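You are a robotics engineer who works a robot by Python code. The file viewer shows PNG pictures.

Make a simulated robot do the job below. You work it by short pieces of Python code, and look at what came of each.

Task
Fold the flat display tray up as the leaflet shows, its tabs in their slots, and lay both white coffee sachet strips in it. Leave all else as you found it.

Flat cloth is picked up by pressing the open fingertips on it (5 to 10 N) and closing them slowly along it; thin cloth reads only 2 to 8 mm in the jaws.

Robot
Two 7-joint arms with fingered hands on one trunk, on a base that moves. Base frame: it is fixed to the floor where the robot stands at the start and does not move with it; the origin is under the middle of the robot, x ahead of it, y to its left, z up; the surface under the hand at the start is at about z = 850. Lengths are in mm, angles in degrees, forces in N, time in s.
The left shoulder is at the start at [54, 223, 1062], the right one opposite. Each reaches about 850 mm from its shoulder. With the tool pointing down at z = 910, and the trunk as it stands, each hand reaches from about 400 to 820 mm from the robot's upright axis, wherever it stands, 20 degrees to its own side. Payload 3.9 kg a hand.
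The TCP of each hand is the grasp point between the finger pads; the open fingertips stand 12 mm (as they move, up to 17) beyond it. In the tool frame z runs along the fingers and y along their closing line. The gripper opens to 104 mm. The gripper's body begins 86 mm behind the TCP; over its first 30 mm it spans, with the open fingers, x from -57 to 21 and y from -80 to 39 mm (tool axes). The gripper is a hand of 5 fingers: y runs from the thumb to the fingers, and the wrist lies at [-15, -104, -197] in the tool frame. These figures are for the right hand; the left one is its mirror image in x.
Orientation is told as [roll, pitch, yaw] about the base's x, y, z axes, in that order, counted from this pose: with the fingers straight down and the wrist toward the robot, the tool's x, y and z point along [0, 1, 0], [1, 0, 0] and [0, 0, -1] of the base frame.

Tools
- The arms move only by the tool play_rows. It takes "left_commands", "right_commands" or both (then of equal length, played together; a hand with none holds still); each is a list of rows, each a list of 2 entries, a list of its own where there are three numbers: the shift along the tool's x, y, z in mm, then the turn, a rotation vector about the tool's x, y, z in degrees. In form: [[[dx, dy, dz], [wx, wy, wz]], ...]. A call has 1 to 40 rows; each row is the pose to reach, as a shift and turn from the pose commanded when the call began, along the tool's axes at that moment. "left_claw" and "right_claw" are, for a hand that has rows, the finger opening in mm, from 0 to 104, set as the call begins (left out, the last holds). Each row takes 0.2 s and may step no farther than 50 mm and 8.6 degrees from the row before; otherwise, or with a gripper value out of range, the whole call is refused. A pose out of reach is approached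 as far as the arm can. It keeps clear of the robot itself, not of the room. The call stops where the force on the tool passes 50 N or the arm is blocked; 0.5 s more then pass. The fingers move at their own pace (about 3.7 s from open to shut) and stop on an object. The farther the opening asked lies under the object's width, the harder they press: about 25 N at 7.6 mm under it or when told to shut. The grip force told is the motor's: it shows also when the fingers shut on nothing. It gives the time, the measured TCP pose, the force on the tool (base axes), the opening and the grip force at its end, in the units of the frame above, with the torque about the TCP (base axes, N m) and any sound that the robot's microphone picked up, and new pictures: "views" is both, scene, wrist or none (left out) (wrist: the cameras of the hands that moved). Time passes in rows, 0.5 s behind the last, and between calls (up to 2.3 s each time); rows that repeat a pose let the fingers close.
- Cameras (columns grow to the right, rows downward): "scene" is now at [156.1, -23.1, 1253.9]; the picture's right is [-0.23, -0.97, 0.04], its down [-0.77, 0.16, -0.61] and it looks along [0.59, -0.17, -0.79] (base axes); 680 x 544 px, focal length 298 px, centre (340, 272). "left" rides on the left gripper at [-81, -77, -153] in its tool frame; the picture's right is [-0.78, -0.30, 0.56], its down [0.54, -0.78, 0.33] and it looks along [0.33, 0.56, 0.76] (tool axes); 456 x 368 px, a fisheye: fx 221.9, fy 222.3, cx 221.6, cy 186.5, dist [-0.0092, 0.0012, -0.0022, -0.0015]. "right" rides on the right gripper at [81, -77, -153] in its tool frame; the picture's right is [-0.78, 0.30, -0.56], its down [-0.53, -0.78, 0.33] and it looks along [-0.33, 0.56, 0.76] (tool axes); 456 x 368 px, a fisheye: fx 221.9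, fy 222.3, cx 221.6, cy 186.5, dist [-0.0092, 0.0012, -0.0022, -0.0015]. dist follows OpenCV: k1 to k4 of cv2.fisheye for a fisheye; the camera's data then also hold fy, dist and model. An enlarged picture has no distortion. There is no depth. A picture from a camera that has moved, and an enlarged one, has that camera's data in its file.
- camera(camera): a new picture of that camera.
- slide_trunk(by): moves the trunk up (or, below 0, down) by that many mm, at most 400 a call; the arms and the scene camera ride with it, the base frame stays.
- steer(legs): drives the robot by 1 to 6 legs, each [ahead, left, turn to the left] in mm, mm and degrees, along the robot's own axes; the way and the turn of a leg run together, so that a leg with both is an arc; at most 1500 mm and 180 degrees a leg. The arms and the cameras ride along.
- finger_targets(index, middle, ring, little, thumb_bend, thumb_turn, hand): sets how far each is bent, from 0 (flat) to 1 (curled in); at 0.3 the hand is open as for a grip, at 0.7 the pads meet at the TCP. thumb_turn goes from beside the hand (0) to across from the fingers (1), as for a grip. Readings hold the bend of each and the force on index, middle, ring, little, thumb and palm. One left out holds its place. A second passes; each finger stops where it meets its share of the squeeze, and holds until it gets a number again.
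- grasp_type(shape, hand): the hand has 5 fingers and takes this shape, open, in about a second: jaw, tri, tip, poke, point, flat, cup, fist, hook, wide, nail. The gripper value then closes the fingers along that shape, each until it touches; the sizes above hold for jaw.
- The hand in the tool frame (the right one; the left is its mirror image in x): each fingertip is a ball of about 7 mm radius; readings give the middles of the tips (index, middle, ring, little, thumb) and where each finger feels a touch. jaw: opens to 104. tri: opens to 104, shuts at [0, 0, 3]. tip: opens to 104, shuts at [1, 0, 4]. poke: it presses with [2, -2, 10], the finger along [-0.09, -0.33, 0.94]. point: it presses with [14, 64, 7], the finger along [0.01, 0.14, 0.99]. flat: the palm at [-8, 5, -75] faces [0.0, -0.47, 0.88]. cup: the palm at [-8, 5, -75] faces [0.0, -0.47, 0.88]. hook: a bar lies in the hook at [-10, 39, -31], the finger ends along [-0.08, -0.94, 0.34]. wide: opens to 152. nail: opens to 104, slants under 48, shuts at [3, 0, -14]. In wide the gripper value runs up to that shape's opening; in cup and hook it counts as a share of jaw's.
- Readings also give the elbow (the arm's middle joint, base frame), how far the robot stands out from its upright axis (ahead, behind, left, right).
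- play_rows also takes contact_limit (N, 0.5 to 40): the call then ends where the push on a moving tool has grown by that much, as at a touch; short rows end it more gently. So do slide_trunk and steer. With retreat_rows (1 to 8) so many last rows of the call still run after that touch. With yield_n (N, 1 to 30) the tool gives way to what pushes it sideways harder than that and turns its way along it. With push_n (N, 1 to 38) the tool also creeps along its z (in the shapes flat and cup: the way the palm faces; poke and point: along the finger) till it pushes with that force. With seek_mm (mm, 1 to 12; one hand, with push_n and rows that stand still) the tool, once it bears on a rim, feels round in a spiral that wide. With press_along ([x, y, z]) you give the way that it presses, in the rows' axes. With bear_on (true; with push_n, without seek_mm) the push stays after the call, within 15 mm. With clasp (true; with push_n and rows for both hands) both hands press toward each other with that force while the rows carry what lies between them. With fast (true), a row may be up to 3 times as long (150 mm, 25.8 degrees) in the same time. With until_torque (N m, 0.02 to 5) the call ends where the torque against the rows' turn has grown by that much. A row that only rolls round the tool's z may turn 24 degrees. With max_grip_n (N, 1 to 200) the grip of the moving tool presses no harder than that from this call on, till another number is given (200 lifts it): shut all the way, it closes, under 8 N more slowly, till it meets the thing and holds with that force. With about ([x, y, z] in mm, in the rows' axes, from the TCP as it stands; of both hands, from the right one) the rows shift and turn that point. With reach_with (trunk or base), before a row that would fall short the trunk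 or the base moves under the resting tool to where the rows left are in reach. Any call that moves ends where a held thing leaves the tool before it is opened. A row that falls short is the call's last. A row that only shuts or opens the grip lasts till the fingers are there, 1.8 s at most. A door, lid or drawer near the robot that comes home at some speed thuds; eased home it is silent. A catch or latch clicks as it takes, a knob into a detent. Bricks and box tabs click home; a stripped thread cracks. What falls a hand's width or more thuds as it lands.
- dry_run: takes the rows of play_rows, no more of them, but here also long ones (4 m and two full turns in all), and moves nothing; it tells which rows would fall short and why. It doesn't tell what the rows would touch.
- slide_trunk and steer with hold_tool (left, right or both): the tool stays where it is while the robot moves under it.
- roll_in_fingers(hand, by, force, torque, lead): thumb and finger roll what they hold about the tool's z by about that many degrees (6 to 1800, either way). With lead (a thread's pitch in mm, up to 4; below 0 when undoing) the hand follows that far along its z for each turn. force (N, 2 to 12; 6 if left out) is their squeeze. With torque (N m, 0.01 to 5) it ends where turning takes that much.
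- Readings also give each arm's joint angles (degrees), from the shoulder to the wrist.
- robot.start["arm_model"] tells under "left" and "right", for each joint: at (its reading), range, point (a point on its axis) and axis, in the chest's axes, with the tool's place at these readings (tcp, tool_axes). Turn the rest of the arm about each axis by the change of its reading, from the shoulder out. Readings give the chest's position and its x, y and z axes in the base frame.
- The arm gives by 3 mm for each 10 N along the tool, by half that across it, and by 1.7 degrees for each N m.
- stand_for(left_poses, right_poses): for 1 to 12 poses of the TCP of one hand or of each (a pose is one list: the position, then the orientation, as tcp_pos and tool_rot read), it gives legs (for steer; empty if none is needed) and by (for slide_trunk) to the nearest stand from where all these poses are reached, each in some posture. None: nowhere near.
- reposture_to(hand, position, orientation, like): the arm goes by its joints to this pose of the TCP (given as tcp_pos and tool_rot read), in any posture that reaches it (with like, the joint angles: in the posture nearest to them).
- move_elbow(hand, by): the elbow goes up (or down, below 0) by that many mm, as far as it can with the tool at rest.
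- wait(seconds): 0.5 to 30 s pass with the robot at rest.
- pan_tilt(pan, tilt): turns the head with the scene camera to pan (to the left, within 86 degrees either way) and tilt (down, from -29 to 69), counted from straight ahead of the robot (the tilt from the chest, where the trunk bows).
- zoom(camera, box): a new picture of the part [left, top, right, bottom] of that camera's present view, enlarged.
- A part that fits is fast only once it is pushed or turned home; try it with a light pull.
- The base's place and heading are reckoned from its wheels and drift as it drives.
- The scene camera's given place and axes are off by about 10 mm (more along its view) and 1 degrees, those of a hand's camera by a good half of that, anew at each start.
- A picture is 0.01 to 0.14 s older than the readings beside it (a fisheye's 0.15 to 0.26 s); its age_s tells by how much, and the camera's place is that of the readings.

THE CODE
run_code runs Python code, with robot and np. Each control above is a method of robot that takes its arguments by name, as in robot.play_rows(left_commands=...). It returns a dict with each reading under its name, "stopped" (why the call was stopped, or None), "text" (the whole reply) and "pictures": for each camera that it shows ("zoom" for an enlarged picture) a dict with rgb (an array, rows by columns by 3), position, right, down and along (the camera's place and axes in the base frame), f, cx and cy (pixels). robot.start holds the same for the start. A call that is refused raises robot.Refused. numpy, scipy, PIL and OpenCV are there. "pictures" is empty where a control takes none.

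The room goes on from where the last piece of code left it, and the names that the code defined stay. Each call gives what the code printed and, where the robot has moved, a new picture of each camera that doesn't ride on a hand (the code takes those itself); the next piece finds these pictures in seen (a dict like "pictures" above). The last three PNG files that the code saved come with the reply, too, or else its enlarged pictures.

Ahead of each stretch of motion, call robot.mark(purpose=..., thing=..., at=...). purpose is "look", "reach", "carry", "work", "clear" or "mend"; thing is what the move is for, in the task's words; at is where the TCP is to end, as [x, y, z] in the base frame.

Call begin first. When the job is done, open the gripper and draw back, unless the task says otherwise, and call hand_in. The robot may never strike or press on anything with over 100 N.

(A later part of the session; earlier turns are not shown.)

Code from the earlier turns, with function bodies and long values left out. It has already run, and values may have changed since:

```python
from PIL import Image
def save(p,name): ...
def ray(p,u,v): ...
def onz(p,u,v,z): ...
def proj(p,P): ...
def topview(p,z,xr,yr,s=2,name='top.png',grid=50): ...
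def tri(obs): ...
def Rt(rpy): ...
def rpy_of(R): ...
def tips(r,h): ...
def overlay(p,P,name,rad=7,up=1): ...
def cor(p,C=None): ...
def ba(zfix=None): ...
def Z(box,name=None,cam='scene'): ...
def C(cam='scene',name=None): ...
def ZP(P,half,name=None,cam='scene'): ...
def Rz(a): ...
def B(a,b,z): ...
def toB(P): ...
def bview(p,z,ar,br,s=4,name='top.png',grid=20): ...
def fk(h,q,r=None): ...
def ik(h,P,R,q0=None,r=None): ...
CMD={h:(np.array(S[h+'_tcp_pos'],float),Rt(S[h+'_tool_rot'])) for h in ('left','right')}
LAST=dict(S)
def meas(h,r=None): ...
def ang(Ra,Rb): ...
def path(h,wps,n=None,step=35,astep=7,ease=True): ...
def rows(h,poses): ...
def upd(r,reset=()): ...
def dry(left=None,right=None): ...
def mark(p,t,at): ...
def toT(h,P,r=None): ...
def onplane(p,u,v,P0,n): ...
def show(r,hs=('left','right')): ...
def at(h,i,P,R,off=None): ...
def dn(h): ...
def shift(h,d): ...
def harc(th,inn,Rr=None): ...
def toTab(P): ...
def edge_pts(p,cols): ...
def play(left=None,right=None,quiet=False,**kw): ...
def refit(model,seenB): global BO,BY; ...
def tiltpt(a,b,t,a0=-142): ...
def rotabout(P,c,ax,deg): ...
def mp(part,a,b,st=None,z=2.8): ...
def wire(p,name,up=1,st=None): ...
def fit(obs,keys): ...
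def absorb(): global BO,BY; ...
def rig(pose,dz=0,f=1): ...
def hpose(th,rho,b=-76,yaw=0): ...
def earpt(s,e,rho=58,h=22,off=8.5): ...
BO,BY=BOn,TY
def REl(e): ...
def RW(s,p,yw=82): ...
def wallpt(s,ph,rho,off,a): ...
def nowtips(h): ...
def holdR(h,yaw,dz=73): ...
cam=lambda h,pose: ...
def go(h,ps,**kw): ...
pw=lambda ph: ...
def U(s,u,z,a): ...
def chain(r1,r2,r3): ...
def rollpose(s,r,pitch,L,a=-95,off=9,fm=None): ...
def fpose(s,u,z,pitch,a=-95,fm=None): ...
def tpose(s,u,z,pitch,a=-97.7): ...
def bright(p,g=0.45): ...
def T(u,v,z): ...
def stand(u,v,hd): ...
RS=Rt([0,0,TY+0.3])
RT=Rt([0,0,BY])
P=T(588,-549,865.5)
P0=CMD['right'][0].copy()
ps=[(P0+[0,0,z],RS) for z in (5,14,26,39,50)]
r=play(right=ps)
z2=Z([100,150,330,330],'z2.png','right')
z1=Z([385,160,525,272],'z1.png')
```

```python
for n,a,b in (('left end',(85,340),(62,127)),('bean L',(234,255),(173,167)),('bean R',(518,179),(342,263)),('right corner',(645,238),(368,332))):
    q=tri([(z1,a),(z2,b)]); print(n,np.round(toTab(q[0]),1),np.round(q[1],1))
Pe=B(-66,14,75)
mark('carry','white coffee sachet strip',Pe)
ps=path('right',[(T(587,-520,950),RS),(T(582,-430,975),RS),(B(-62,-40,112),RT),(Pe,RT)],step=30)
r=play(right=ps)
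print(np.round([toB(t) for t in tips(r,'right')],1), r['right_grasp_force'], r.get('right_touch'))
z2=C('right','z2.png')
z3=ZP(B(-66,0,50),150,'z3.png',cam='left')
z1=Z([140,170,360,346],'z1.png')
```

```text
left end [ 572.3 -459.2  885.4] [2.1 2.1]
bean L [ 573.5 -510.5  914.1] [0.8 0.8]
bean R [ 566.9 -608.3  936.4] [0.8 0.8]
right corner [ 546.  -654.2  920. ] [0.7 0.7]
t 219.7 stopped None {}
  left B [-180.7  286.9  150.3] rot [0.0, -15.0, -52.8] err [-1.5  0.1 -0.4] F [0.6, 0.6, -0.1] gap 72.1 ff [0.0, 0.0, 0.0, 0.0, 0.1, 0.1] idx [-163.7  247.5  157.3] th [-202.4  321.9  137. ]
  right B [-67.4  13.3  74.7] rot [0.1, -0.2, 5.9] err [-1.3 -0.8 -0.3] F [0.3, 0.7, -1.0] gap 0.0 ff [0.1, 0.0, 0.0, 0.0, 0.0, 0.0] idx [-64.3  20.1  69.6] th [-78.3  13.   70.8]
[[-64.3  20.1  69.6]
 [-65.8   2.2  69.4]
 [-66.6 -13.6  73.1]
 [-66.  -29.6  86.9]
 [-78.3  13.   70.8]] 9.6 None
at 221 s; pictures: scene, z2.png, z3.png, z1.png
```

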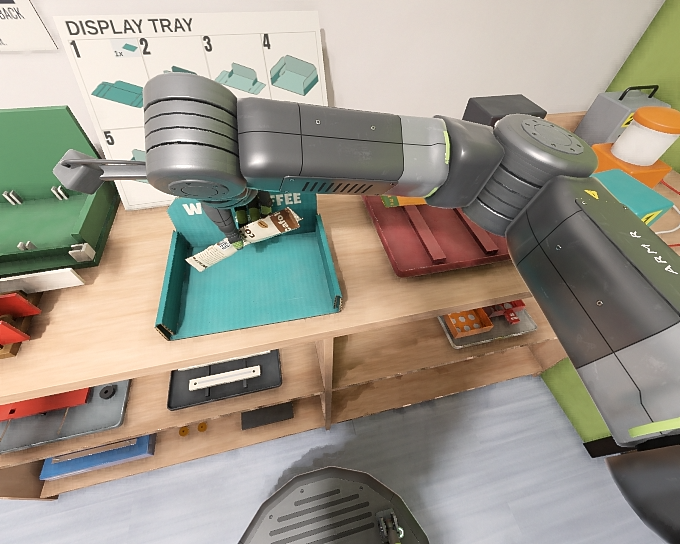

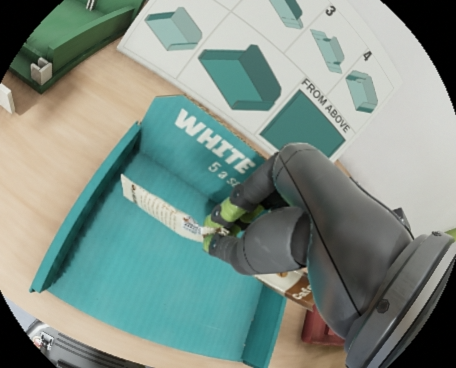

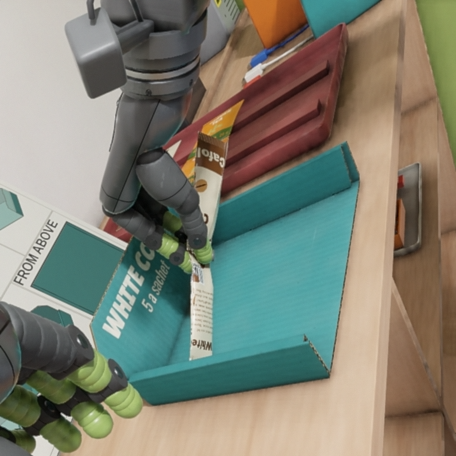

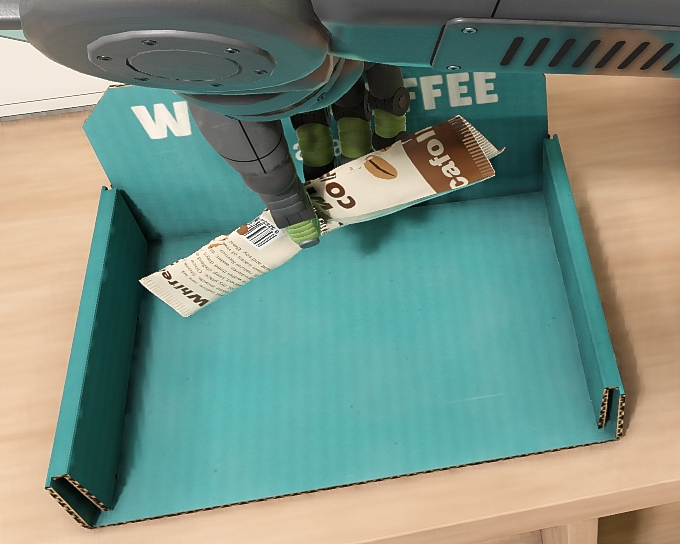

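```python
RP=Rt([0,-12,BY])
Pe=B(-58,12,22)
mark('carry','white coffee sachet strip',Pe)
r=play(right=path('right',[(Pe,RP)],n=6),quiet=True)
print(r['stopped'],r['right_wrist_force'])
mark('clear','white coffee sachet strip',B(-59,12,28))
r=go('right',path('right',[(B(-59,12,28),RP)],n=11,ease=False),right_claw=70)
print(np.round([toB(t) for t in tips(r,'right')],1), r['right_grasp_force'], r.get('right_touch'))
z2=C('right','z2.png')
z3=ZP(B(-66,0,50),150,'z3.png',cam='left')
z1=Z([140,170,360,346],'z1.png')
```

```text
None [-0.9, 0.2, 1.7]
t 226.6 stopped None {}
  left B [-180.8  286.8  150.4] rot [0.0, -15.0, -52.8] err [-1.6  0.  -0.3] F [0.8, 0.1, -1.3] gap 72.1 ff [0.1, 0.1, 0.0, 0.0, 0.0, 0.1] idx [-163.8  247.4  157.4] th [-202.5  321.8  137.1]
  right B [-60.6  12.4  28.5] rot [-0.1, -12.1, 6.0] err [-1.7  0.2  0.5] F [0.7, -0.4, 0.1] gap 68.9 ff [0.0, 0.0, 0.0, 0.1, 0.0, 0.1] idx [-18.3  18.3  33.3] th [-101.6   11.2   16.6]
[[ -18.3   18.3   33.3]
 [ -18.7    1.7   33.6]
 [ -19.   -15.5   37.8]
 [ -20.5  -29.6   50.8]
 [-101.6   11.2   16.6]] 0.1 None
at 227 s; pictures: scene, z2.png, z3.png, z1.png
```

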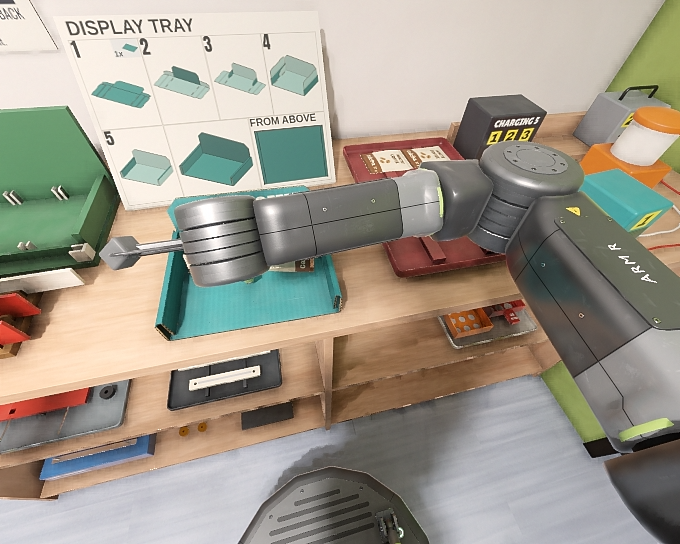

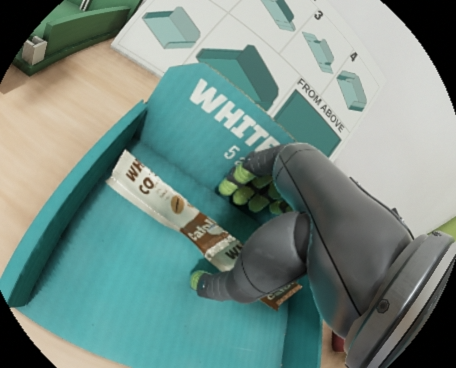

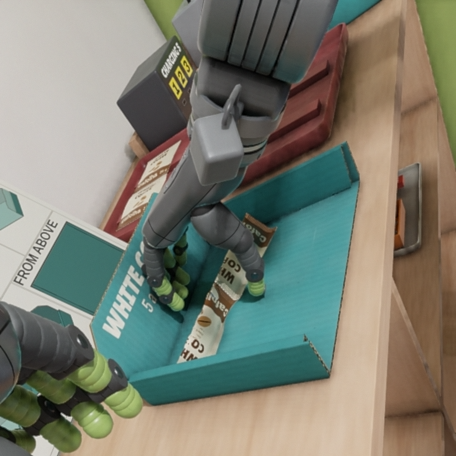

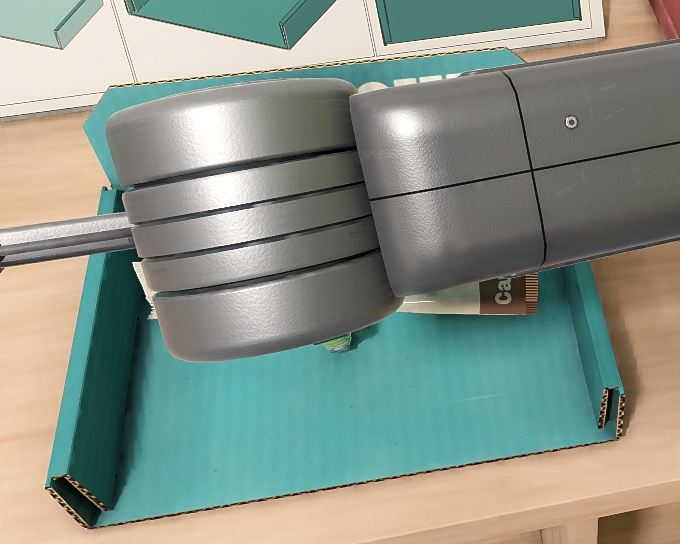

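```python
z2=Z([90,135,250,280],'z2.png','right')
z4=Z([170,200,320,320],'z4.png','right')
z3=ZP(B(-60,0,15),75,'z3.png',cam='left')
```

```text
at 227 s; pictures: z2.png, z4.png, z3.png
```

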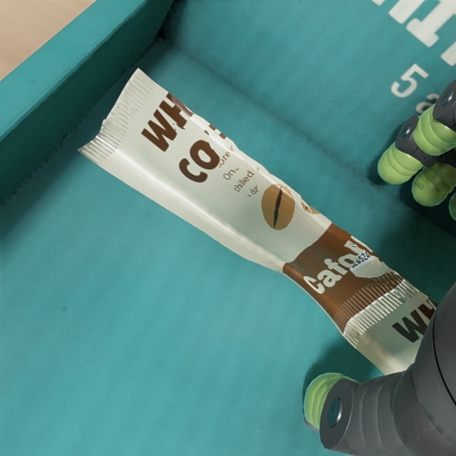

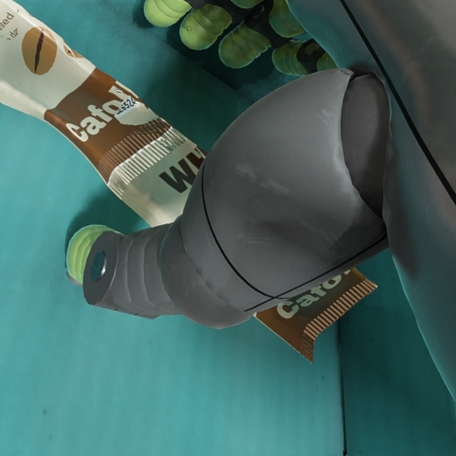

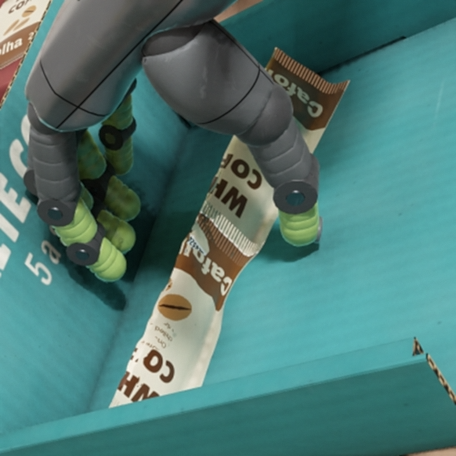

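```python
for n,l in (('R near corner',[(z4,(312,362)),(z3,(349,81)),(z1,(538,315))]),('R kink',[(z4,(313,336)),(z3,(326,85))]),('R fold',[(z4,(378,285)),(z3,(276,47))]),
            ('L near corner',[(z2,(79,152)),(z1,(147,319))]),('L fold',[(z2,(138,68)),(z1,(132,263))]),('bean',[(z2,(277,207)),(z3,(174,306))]),
            ('brown near',[(z2,(282,270)),(z3,(222,311))]),('brown fold',[(z2,(331,223)),(z3,(175,267))]),('seam near',[(z2,(342,334)),(z3,(250,260))])):
    q=tri(l); print(n,np.round(toB(q[0]),1),np.round(q[1],1))
z5=Z([100,140,160,195],'z5.png','right')
z6=Z([255,265,315,320],'z6.png','right')
z7=ZP(B(-62,-95,15),35,'z7.png',cam='left')
```

```text
R near corner [-100.6  -94.     5.5] [0.8 1.  0.4]
R kink [-95.2 -85.5  13.1] [0.6 0.6]
R fold [ -74.3 -103.9   29.6] [1.1 1.1]
L near corner [-61.7 109.6   1. ] [0.8 0.8]
L fold [-42.6 109.9  25.7] [0.2 0.2]
bean [-66.8  54.8  33.4] [0.9 0.9]
brown near [-70.1  37.8   9.6] [1.1 1.1]
brown fold [-66.3  39.1  39.4] [1.1 1.1]
seam near [-77.2   8.9   7.5] [0.7 0.7]
at 227 s; pictures: z5.png, z6.png, z7.png
```

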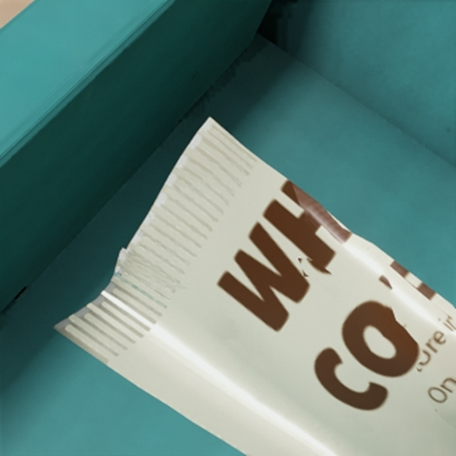

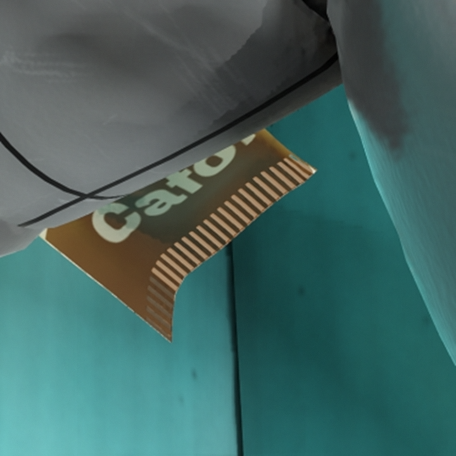

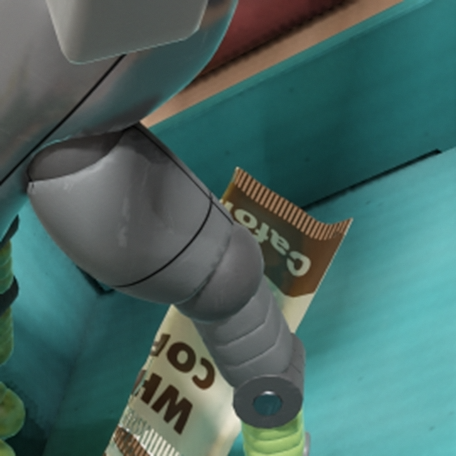

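```python
print('left cam',toB(z3['position']),'right cam',toB(z4['position']))
for n,uv in (('R fold',(276,47)),('ridge2',(232,137)),('ridge3',(197,212)),('brown',(175,267)),('l',(150,325)),('l2',(110,405))):
    print(n,np.round(toB(onz(z3,uv[0],uv[1],850+5)),1),np.round(toB(onz(z3,uv[0],uv[1],850+35)),1))
z8=ZP(B(-70,-10,20),38,'z8.png',cam='left')
z9=ZP(B(-60,60,20),38,'z9.png',cam='left')
z10=Z([170,200,250,280],'z10.png','right')
```

```text
left cam [-310.2  342.2  267.1] right cam [-160.8   90.5  158.8]
R fold [ -50.2 -151.7    5. ] [-80.  -95.2  35. ]
ridge2 [-40.2 -89.5   5. ] [-71.1 -40.1  35. ]
ridge3 [-33.5 -40.8   5. ] [-65.2   3.1  35. ]
brown [-31.2  -6.1   5. ] [-63.2  33.8  35. ]
l [-27.8  28.1   5. ] [-60.1  64.1  35. ]
l2 [-20.1  71.8   5. ] [-53.3 102.7  35. ]
at 227 s; pictures: z8.png, z9.png, z10.png
```

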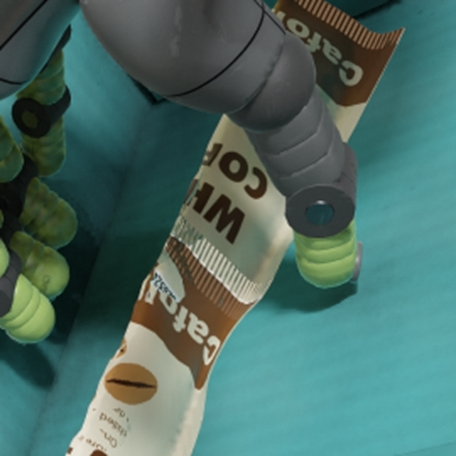

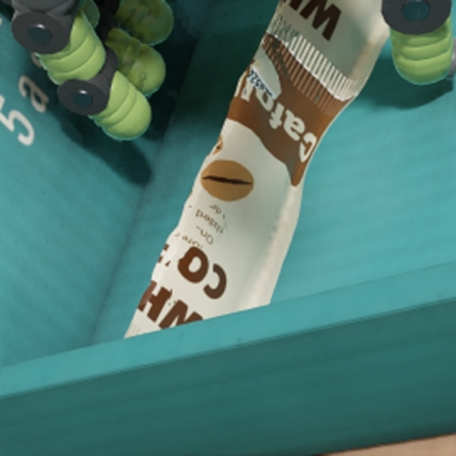

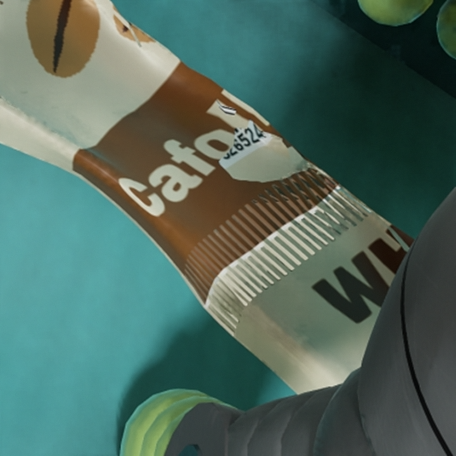

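```python
Pe=B(-38,-10,128)
mark('clear','white coffee sachet strip',Pe)
ps=path('right',[(B(-62,12,70),RP),(B(-58,6,112),Rt([0,-5,BY])),(Pe,RT)],step=28)
r=play(right=ps)
z2=C('right','z2.png')
z3=ZP(B(-66,0,15),120,'z3.png',cam='right')
z1=Z([140,170,360,346],'z1.png')
```

```text
t 228.3 stopped None {}
  left B [-180.8  286.8  150.3] rot [0.0, -15.0, -52.8] err [-1.6  0.  -0.4] F [0.9, -0.5, -0.5] gap 72.1 ff [0.0, 0.1, 0.1, 0.0, 0.0, 0.0] idx [-163.8  247.4  157.3] th [-202.5  321.8  137. ]
  right B [-40.3 -10.5 129.2] rot [-0.1, 0.2, 6.1] err [-2.2 -0.7  1.2] F [-0.4, -0.3, 0.3] gap 68.9 ff [0.1, 0.0, 0.0, 0.0, 0.0, 0.0] idx [  2.1  -4.5 124.8] th [-82.9 -11.7 126.4]
at 228 s; pictures: scene, z2.png, z3.png, z1.png
```

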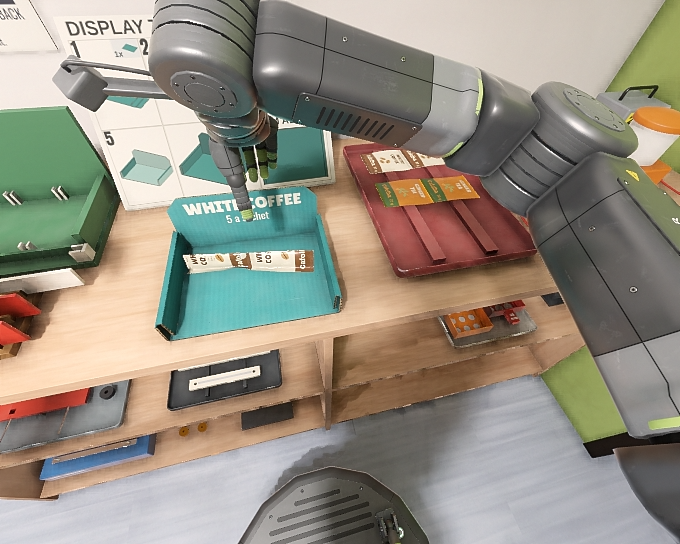

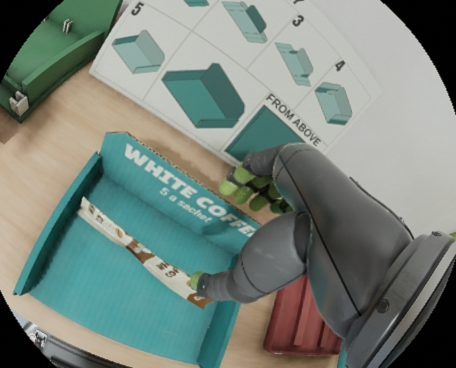

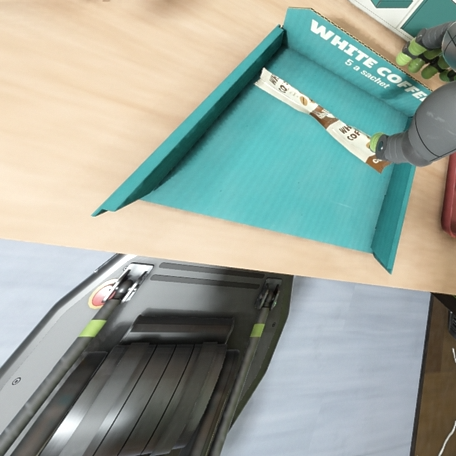

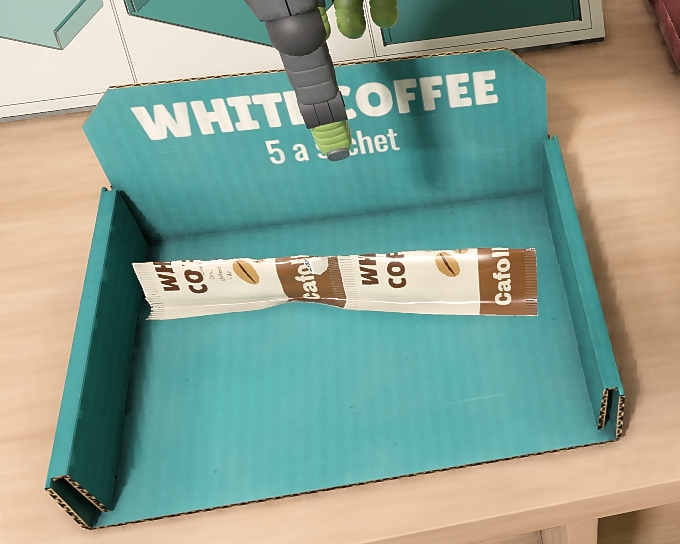

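```python
za=Z([70,190,150,270],'za.png','right')
zb=Z([130,235,220,315],'zb.png','right')
zc=Z([178,225,278,305],'zc.png')
```

```text
at 228 s; pictures: za.png, zb.png, zc.png
```

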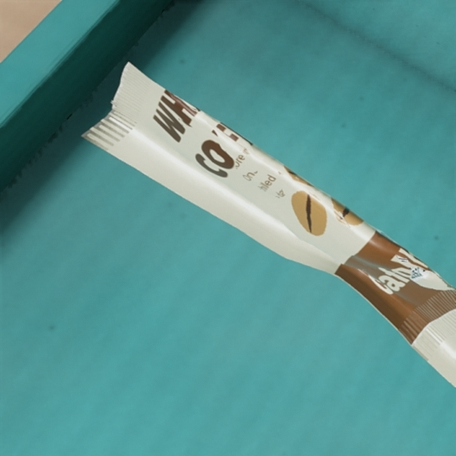

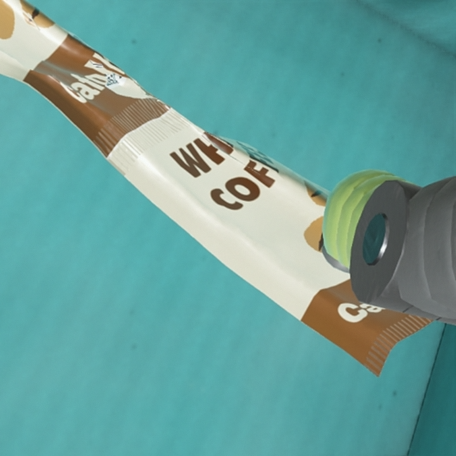

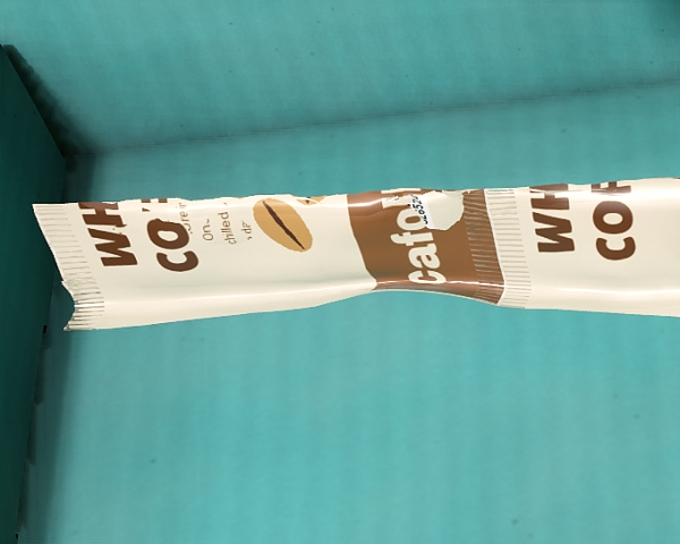

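```python
RM=Rt([0,-4,BY])
off=np.array([-11,57,4.])  # middle fingertip at opening 100
def tcp_for(a,b,z,R=RM): return B(a,b,z)-R@off
for n,l in (('ridge at COF',[(zb,(275,170)),(z1,(395,253))]),('ridge seam',[(zb,(172,108)),(z1,(340,256))]),('near seam',[(zb,(107,157)),(z1,(344,310))]),('near brownR',[(zb,(302,320)),(z1,(480,316))]),('kink brownR',[(zb,(319,290)),(z1,(480,302))]),('corner',[(zb,(379,376)),(z1,(538,316))]),('kinkR',[(zb,(393,346)),(z1,(535,303))])):
    q=tri(l); print(n,np.round(toB(q[0]),1),np.round(q[1],1))
wps=[(tcp_for(-50,-40,118),RM),(tcp_for(-68,-52,80),RM),(tcp_for(-69,-54,48),RM),(tcp_for(-78,-55,38),RM),(tcp_for(-98,-58,20),RM)]
dry(right=path('right',wps,step=20))
print(LAST['right_joint angles'])
```

```text
ridge at COF [-68.9 -25.5  35.6] [0.5 0.5]
ridge seam [-64.9   4.1  33. ] [1.4 1.4]
near seam [-78.4   7.4   6.1] [0.9 0.9]
near brownR [-95.7 -63.3   6.2] [0.5 0.5]
kink brownR [-87.2 -64.4   7.6] [0.5 0.5]
corner [-101.   -93.5    5.5] [0.7 0.7]
kinkR [-92.9 -93.5   7.3] [0.3 0.3]
every row is in reach
right fingertips at the last pose, as now bent (base frame): [[546.0, -178.0, 869.0], [548.0, -195.0, 869.0], [549.0, -212.0, 873.0], [552.0, -225.0, 886.0], [462.0, -192.0, 864.0]]
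[103.8, 14.0, -75.5, 95.6, 59.6, -98.7, 76.4]
at 228 s; pictures: scene
```

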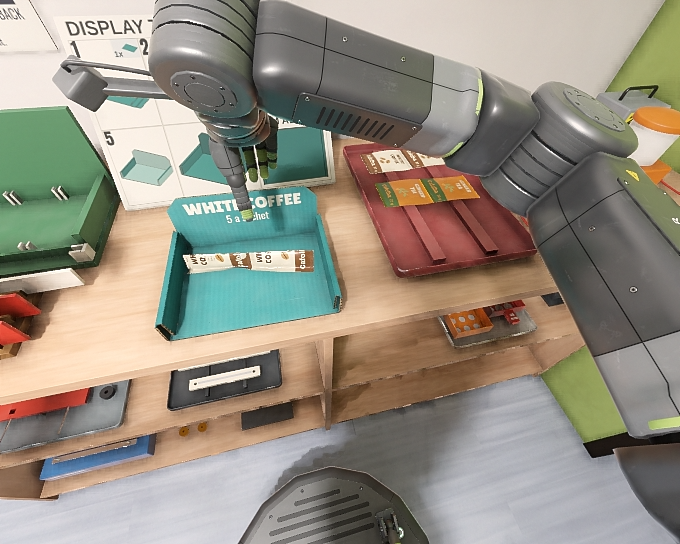

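```python
zd=Z([160,250,200,290],'zd.png','right')
ze=Z([185,275,225,315],'ze.png','right')
print(toB(zd['position']))
for n in ('zd','ze'):
    im=Image.open(n+'.png').resize((912,912),Image.BICUBIC); im.save(n+'.png')
```

```text
[-109.9   69.5  277.1]
at 228 s; pictures: zd.png, ze.png
```

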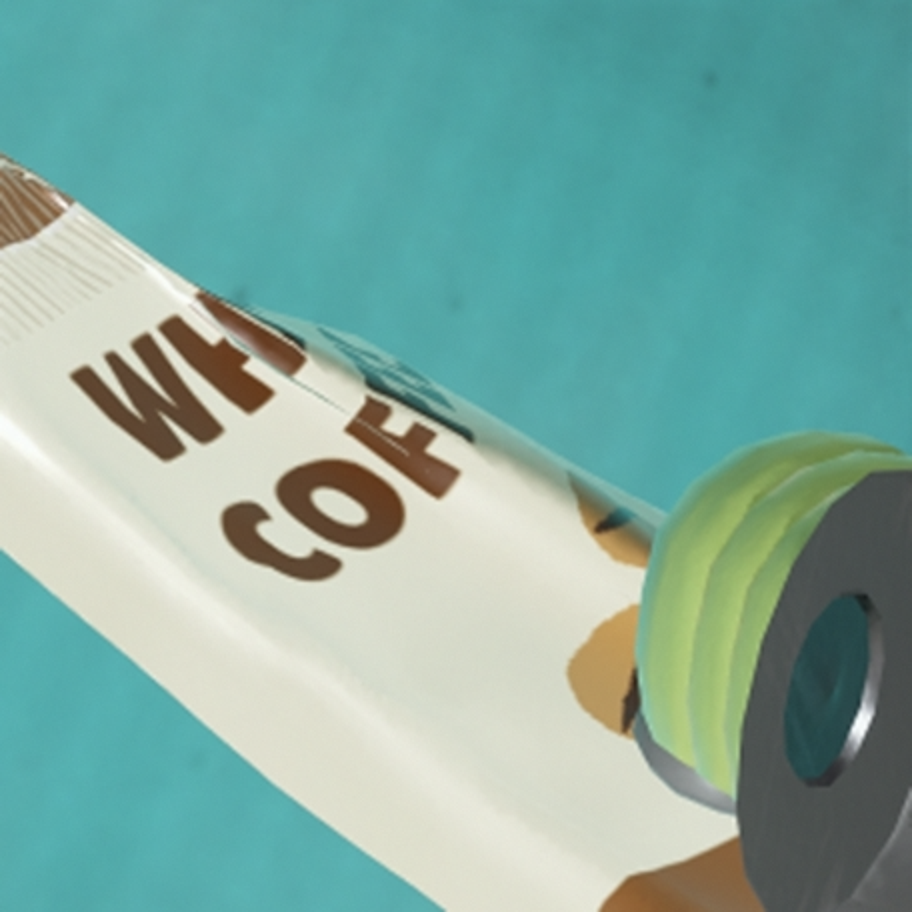

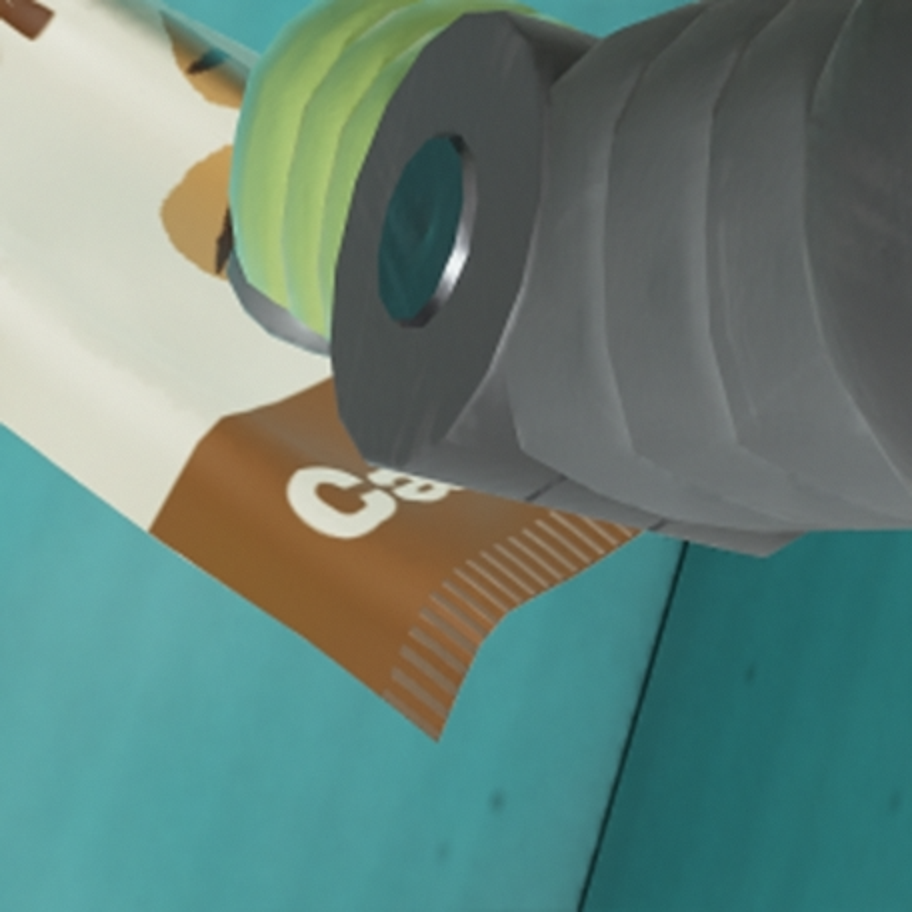

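```python
for uv in ((0,550),(280,780),(445,911)):
    print('edge',np.round(toB(onz(zd,uv[0]/2,uv[1]/2,856.2)),1))
for uv in ((0,415),(290,660),(600,880)):
    print('kink',np.round(toB(onz(zd,uv[0]/2,uv[1]/2,857.5)),1))
for uv in ((83,135),(180,195),(285,258),(335,272)):
    print('edge L',np.round(toB(onz(za,uv[0],uv[1],856.2)),1))
RM=Rt([0,-2,BY-12])
wps=[(tcp_for(-50,-30,112,RM),RM),(tcp_for(-86,-35,60,RM),RM),(tcp_for(-87,-35,18,RM),RM),(tcp_for(-135,-30,18,RM),RM)]
dry(right=path('right',wps,step=20))
```

```text
edge [-84.2  -8.    6.2]
edge [-90.6 -35.1   6.2]
edge [-94.2 -51.5   6.2]
kink [-76.4  -3.1   7.5]
kink [-83.2 -31.5   7.5]
kink [-88.3 -62.2   7.5]
edge L [-66.4 109.6   6.2]
edge L [-69.4  82.4   6.2]
edge L [-72.4  51.    6.2]
edge L [-70.2  37.5   6.2]
every row is in reach
right fingertips at the last pose, as now bent (base frame): [[510.0, -151.0, 868.0], [508.0, -168.0, 868.0], [506.0, -184.0, 872.0], [506.0, -198.0, 885.0], [425.0, -147.0, 866.0]]
at 228 s; pictures: scene
```

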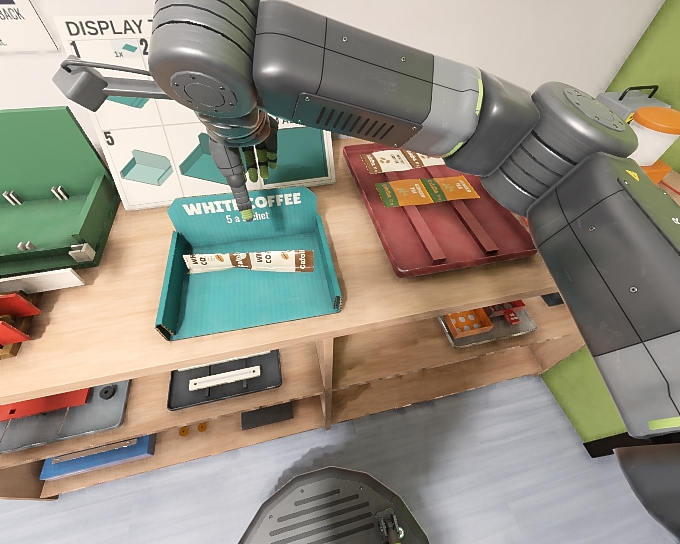

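```python
Pe=tcp_for(-89,-35,15,RM)
mark('mend','white coffee sachet strip',Pe)
r=play(right=path('right',[(tcp_for(-70,-32,95,RM),RM),(tcp_for(-89,-35,52,RM),RM),(tcp_for(-89,-35,26,RM),RM)],step=28),right_claw=100)
print(np.round([toB(t) for t in tips(r,'right')],1))
z2=Z([150,120,310,250],'z2.png','right')
z3=ZP(B(-85,-20,15),55,'z3.png',cam='left')
```

```text
t 230.2 stopped None {}
  left B [-180.9  286.8  150.5] rot [0.1, -15.0, -52.8] err [-1.7  0.  -0.2] F [0.1, -0.6, -0.5] gap 72.1 ff [0.0, 0.1, 0.0, 0.0, 0.0, 0.1] idx [-163.9  247.4  157.5] th [-202.6  321.8  137.2]
  right B [-143.7  -12.9   28.1] rot [0.1, -2.2, -6.1] err [-1.1 -0.6  0.1] F [-0.9, -0.3, 0.8] gap 96.4 ff [0.0, 0.0, 0.0, 0.0, 0.1, 0.0] idx [-88.9 -18.4  26.2] th [-199.4   -1.3   24. ]
[[ -88.9  -18.4   26.2]
 [ -90.4  -34.9   25.5]
 [ -93.2  -51.9   30.8]
 [-102.8  -65.    46.8]
 [-199.4   -1.3   24. ]]
at 230 s; pictures: scene, z2.png, z3.png
```

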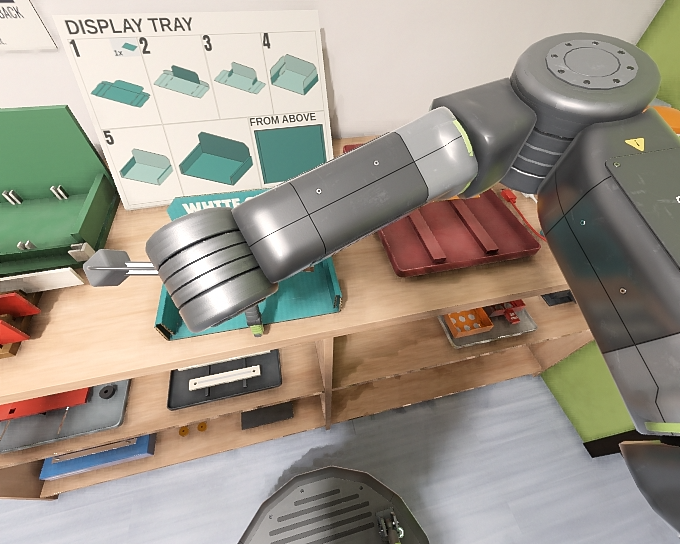

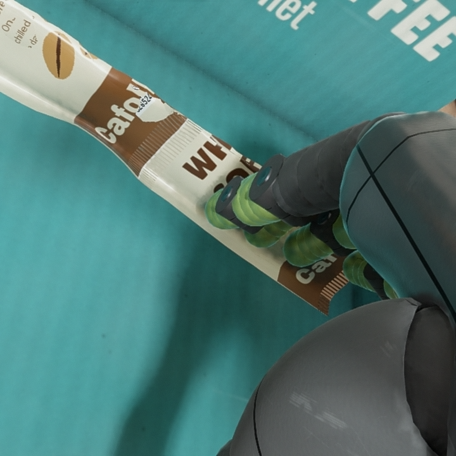

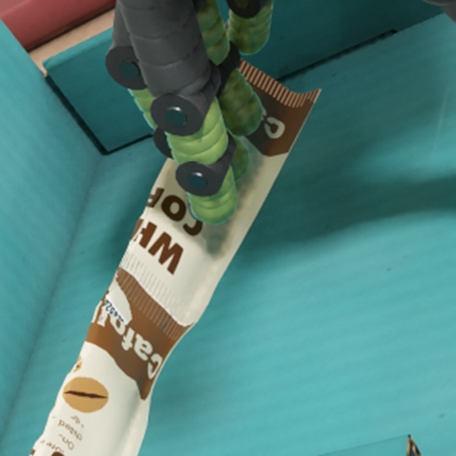

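```python
Pe=tcp_for(-87.5,-35,13,RM)
mark('mend','white coffee sachet strip',Pe)
r=play(right=[(tcp_for(-87.5,-35,z,RM),RM) for z in (22,19,17.5,16,14.5,13)],contact_limit=1.5)
print(np.round([toB(t) for t in tips(r,'right')],1))
z2=Z([150,120,310,250],'z2.png','right')
z3=ZP(B(-85,-20,15),55,'z3.png',cam='left')
```

```text
t 231.7 stopped None {}
  left B [-180.8  286.8  150.3] rot [0.0, -15.0, -52.8] err [-1.6  0.  -0.4] F [0.0, -0.1, -0.7] gap 72.1 ff [0.1, 0.0, 0.0, 0.0, 0.0, 0.0] idx [-163.8  247.4  157.3] th [-202.5  321.8  137. ]
  right B [-142.4  -12.4   16. ] rot [0.1, -2.2, -6.1] err [-1.3 -0.1  1. ] F [-0.5, 0.2, 0.4] gap 96.4 ff [0.0, 0.0, 0.0, 0.0, 0.1, 0.0] idx [-87.5 -17.9  14.1] th [-198.1   -0.9   11.9]
[[ -87.5  -17.9   14.1]
 [ -89.   -34.4   13.4]
 [ -91.8  -51.4   18.7]
 [-101.4  -64.6   34.7]
 [-198.1   -0.9   11.9]]
at 232 s; pictures: scene, z2.png, z3.png
```

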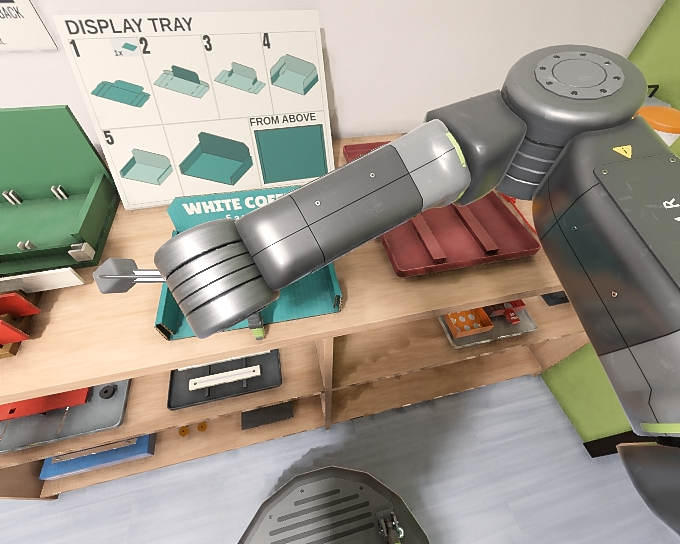

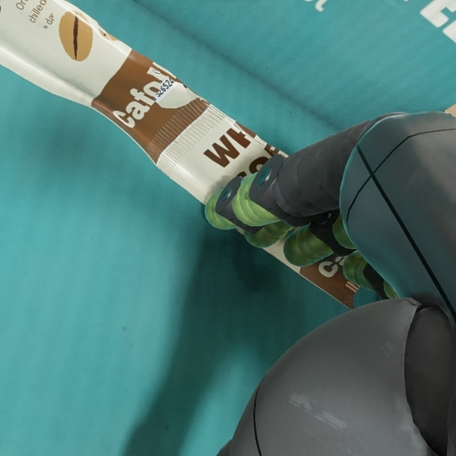

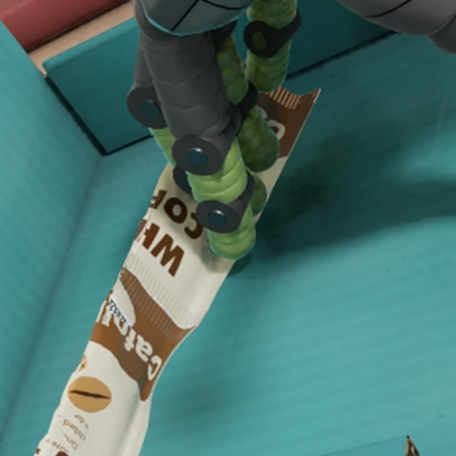

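```python
RM=Rt([0,0,BY-12])
Pe=tcp_for(-85,-35,9,RM)
mark('mend','white coffee sachet strip',Pe)
r=play(right=[(tcp_for(a,-35,z,RM),RM) for a,z in ((-86,12.5),(-85,11.5),(-85,10.5),(-85,9.7),(-85,9))],contact_limit=1.5)
print(np.round([toB(t) for t in tips(r,'right')],1))
z2=Z([150,120,310,250],'z2.png','right')
z3=ZP(B(-85,-20,15),55,'z3.png',cam='left')
```

```text
t 233.2 stopped stopped in row 5 (right hand): the force on the tool changed by as much as was asked; the commanded pose now lies on the row's line, as far along as the tool got {}
  left B [-180.9  286.9  150.3] rot [0.0, -15.0, -52.8] err [-1.7  0.1 -0.4] F [0.8, 0.7, -0.1] gap 72.1 ff [0.1, 0.0, 0.1, 0.0, 0.0, 0.0] idx [-163.9  247.5  157.3] th [-202.6  321.9  137. ]
  right B [-141.5  -13.4   16.2] rot [0.0, -0.2, -6.2] err [0. 0. 0.] F [-0.7, -0.2, 1.9] gap 97.6 ff [0.0, 0.1, 0.0, 0.0, 0.0, 0.0] idx [-86.7 -19.   12.4] th [-197.3   -1.8   14.1]
[[ -86.7  -19.    12.4]
 [ -87.7  -35.3   12.2]
 [ -90.9  -52.5   16.9]
 [-100.   -65.7   33.2]
 [-197.3   -1.8   14.1]]
at 233 s; pictures: scene, z2.png, z3.png
```

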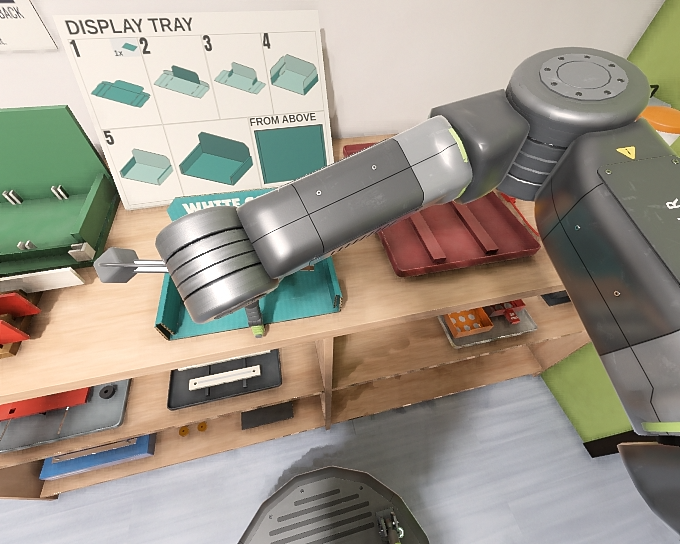

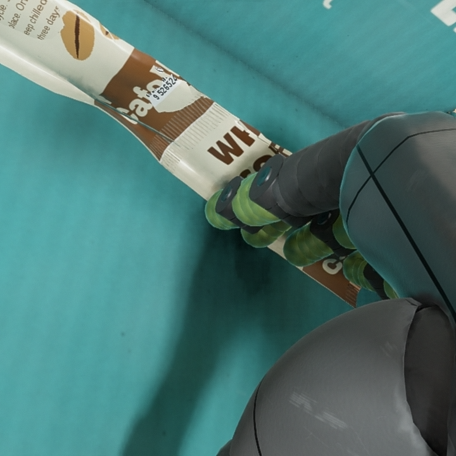

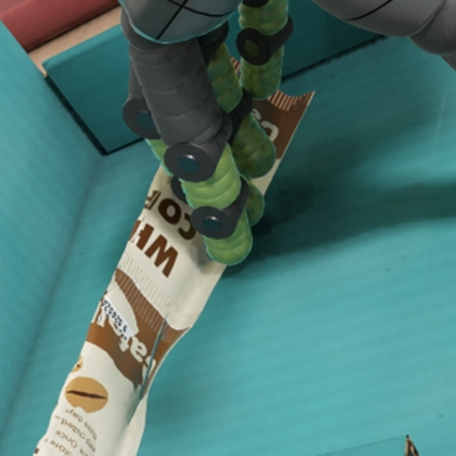

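```python
P0,R0=CMD['right']
d=B(-1,0.1,0)-B(0,0,0)
mark('mend','white coffee sachet strip',P0+d*24)
r=play(right=[(P0+d*s,R0) for s in (2,6,11,16,21,24)],push_n=2,press_along=dn('right'))
print(np.round([toB(t) for t in tips(r,'right')],1))
z2=Z([110,90,310,250],'z2.png','right')
z3=ZP(B(-85,0,15),90,'z3.png',cam='left')
```

```text
t 234.9 stopped None {}
  left B [-180.8  286.9  150.3] rot [0.0, -15.0, -52.8] err [-1.6  0.1 -0.4] F [-0.5, 0.1, 0.8] gap 72.1 ff [0.0, 0.0, 0.0, 0.1, 0.0, 0.1] idx [-168.2  245.9  157.2] th [-198.4  324.1  136.9]
  right B [-163.7  -11.6   16.7] rot [-0.1, -0.5, -6.1] err [ 1.8 -0.4  0.5] F [2.1, 0.0, 2.1] gap 97.3 ff [0.0, 0.0, 0.0, 0.0, 0.0, 0.0] idx [-109.8  -23.    13.4] th [-217.9    5.9   14.1]
[[-109.8  -23.    13.4]
 [-111.9  -40.    14.1]
 [-117.6  -55.9   17.9]
 [-128.2  -68.    34.2]
 [-217.9    5.9   14.1]]
at 235 s; pictures: scene, z2.png, z3.png
```

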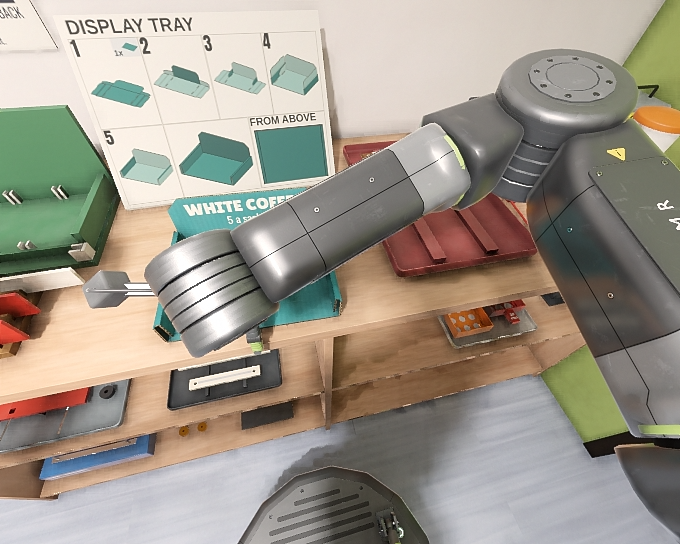

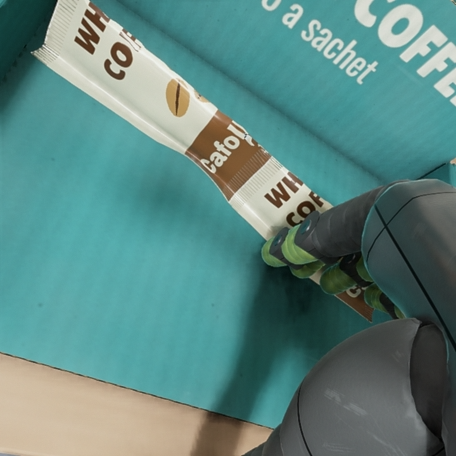

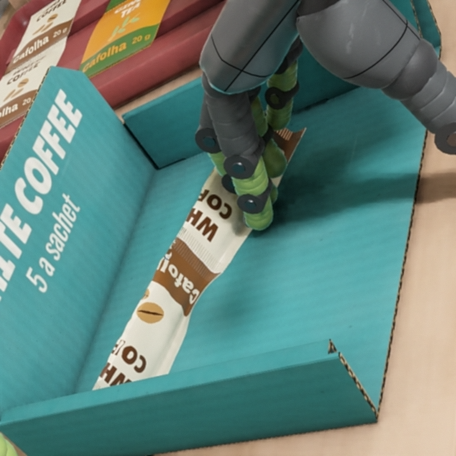

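```python
z1=Z([140,170,360,346]); wire(z1,'w1.png')
wire(z3,'w3.png')
z2=Z([120,85,260,215],'z2.png','right')
```

```text
at 235 s; pictures: w1.png, w3.png, z2.png
```

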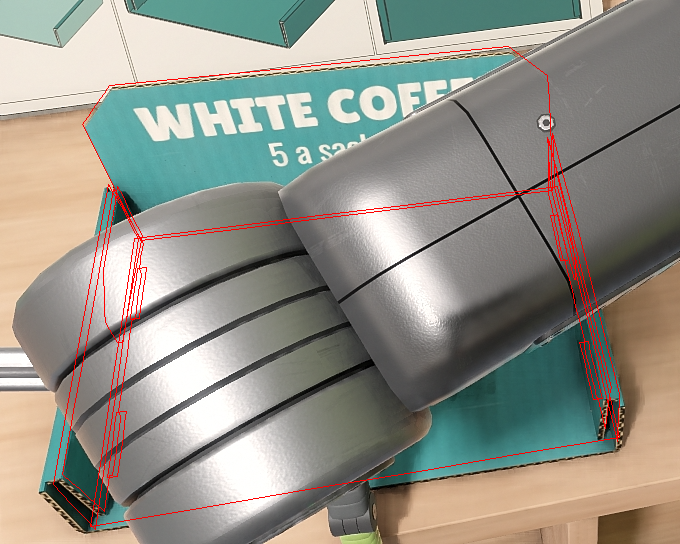

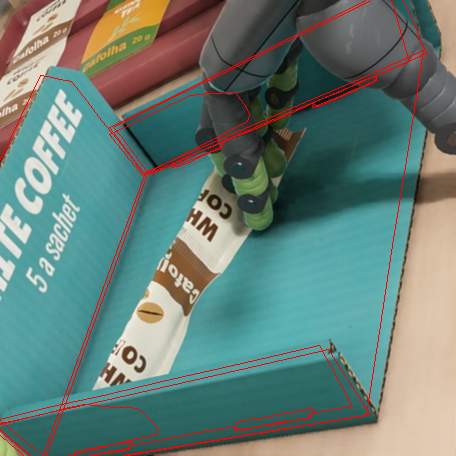

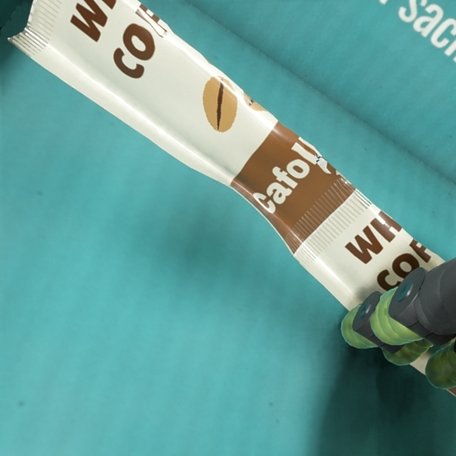

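```python
for n,a,b in (('bean',(219,105),(150,313)),('brown near',(230,183),(187,317)),('brown fold',(277,120),(152,279)),('seam near',(293,255),(219,276)),('seam ridge',(356,189),(177,236))):
    q=tri([(z2,a),(z3,b)]); print(n,np.round(toB(q[0]),1),np.round(q[1],1))
z5=Z([100,65,180,145],'z5.png','right')
z6=ZP(B(-90,0,15),40,'z6.png',cam='left')
```

```text
bean [-76.   56.9  32.3] [0.4 0.4]
brown near [-80.6  41.9  10.5] [0.6 0.6]
brown fold [-78.2  42.1  40.5] [0.4 0.4]
seam near [-91.9  14.1   7.4] [0.2 0.2]
seam ridge [-83.9  12.2  38.7] [0.5 0.5]
at 235 s; pictures: z5.png, z6.png
```

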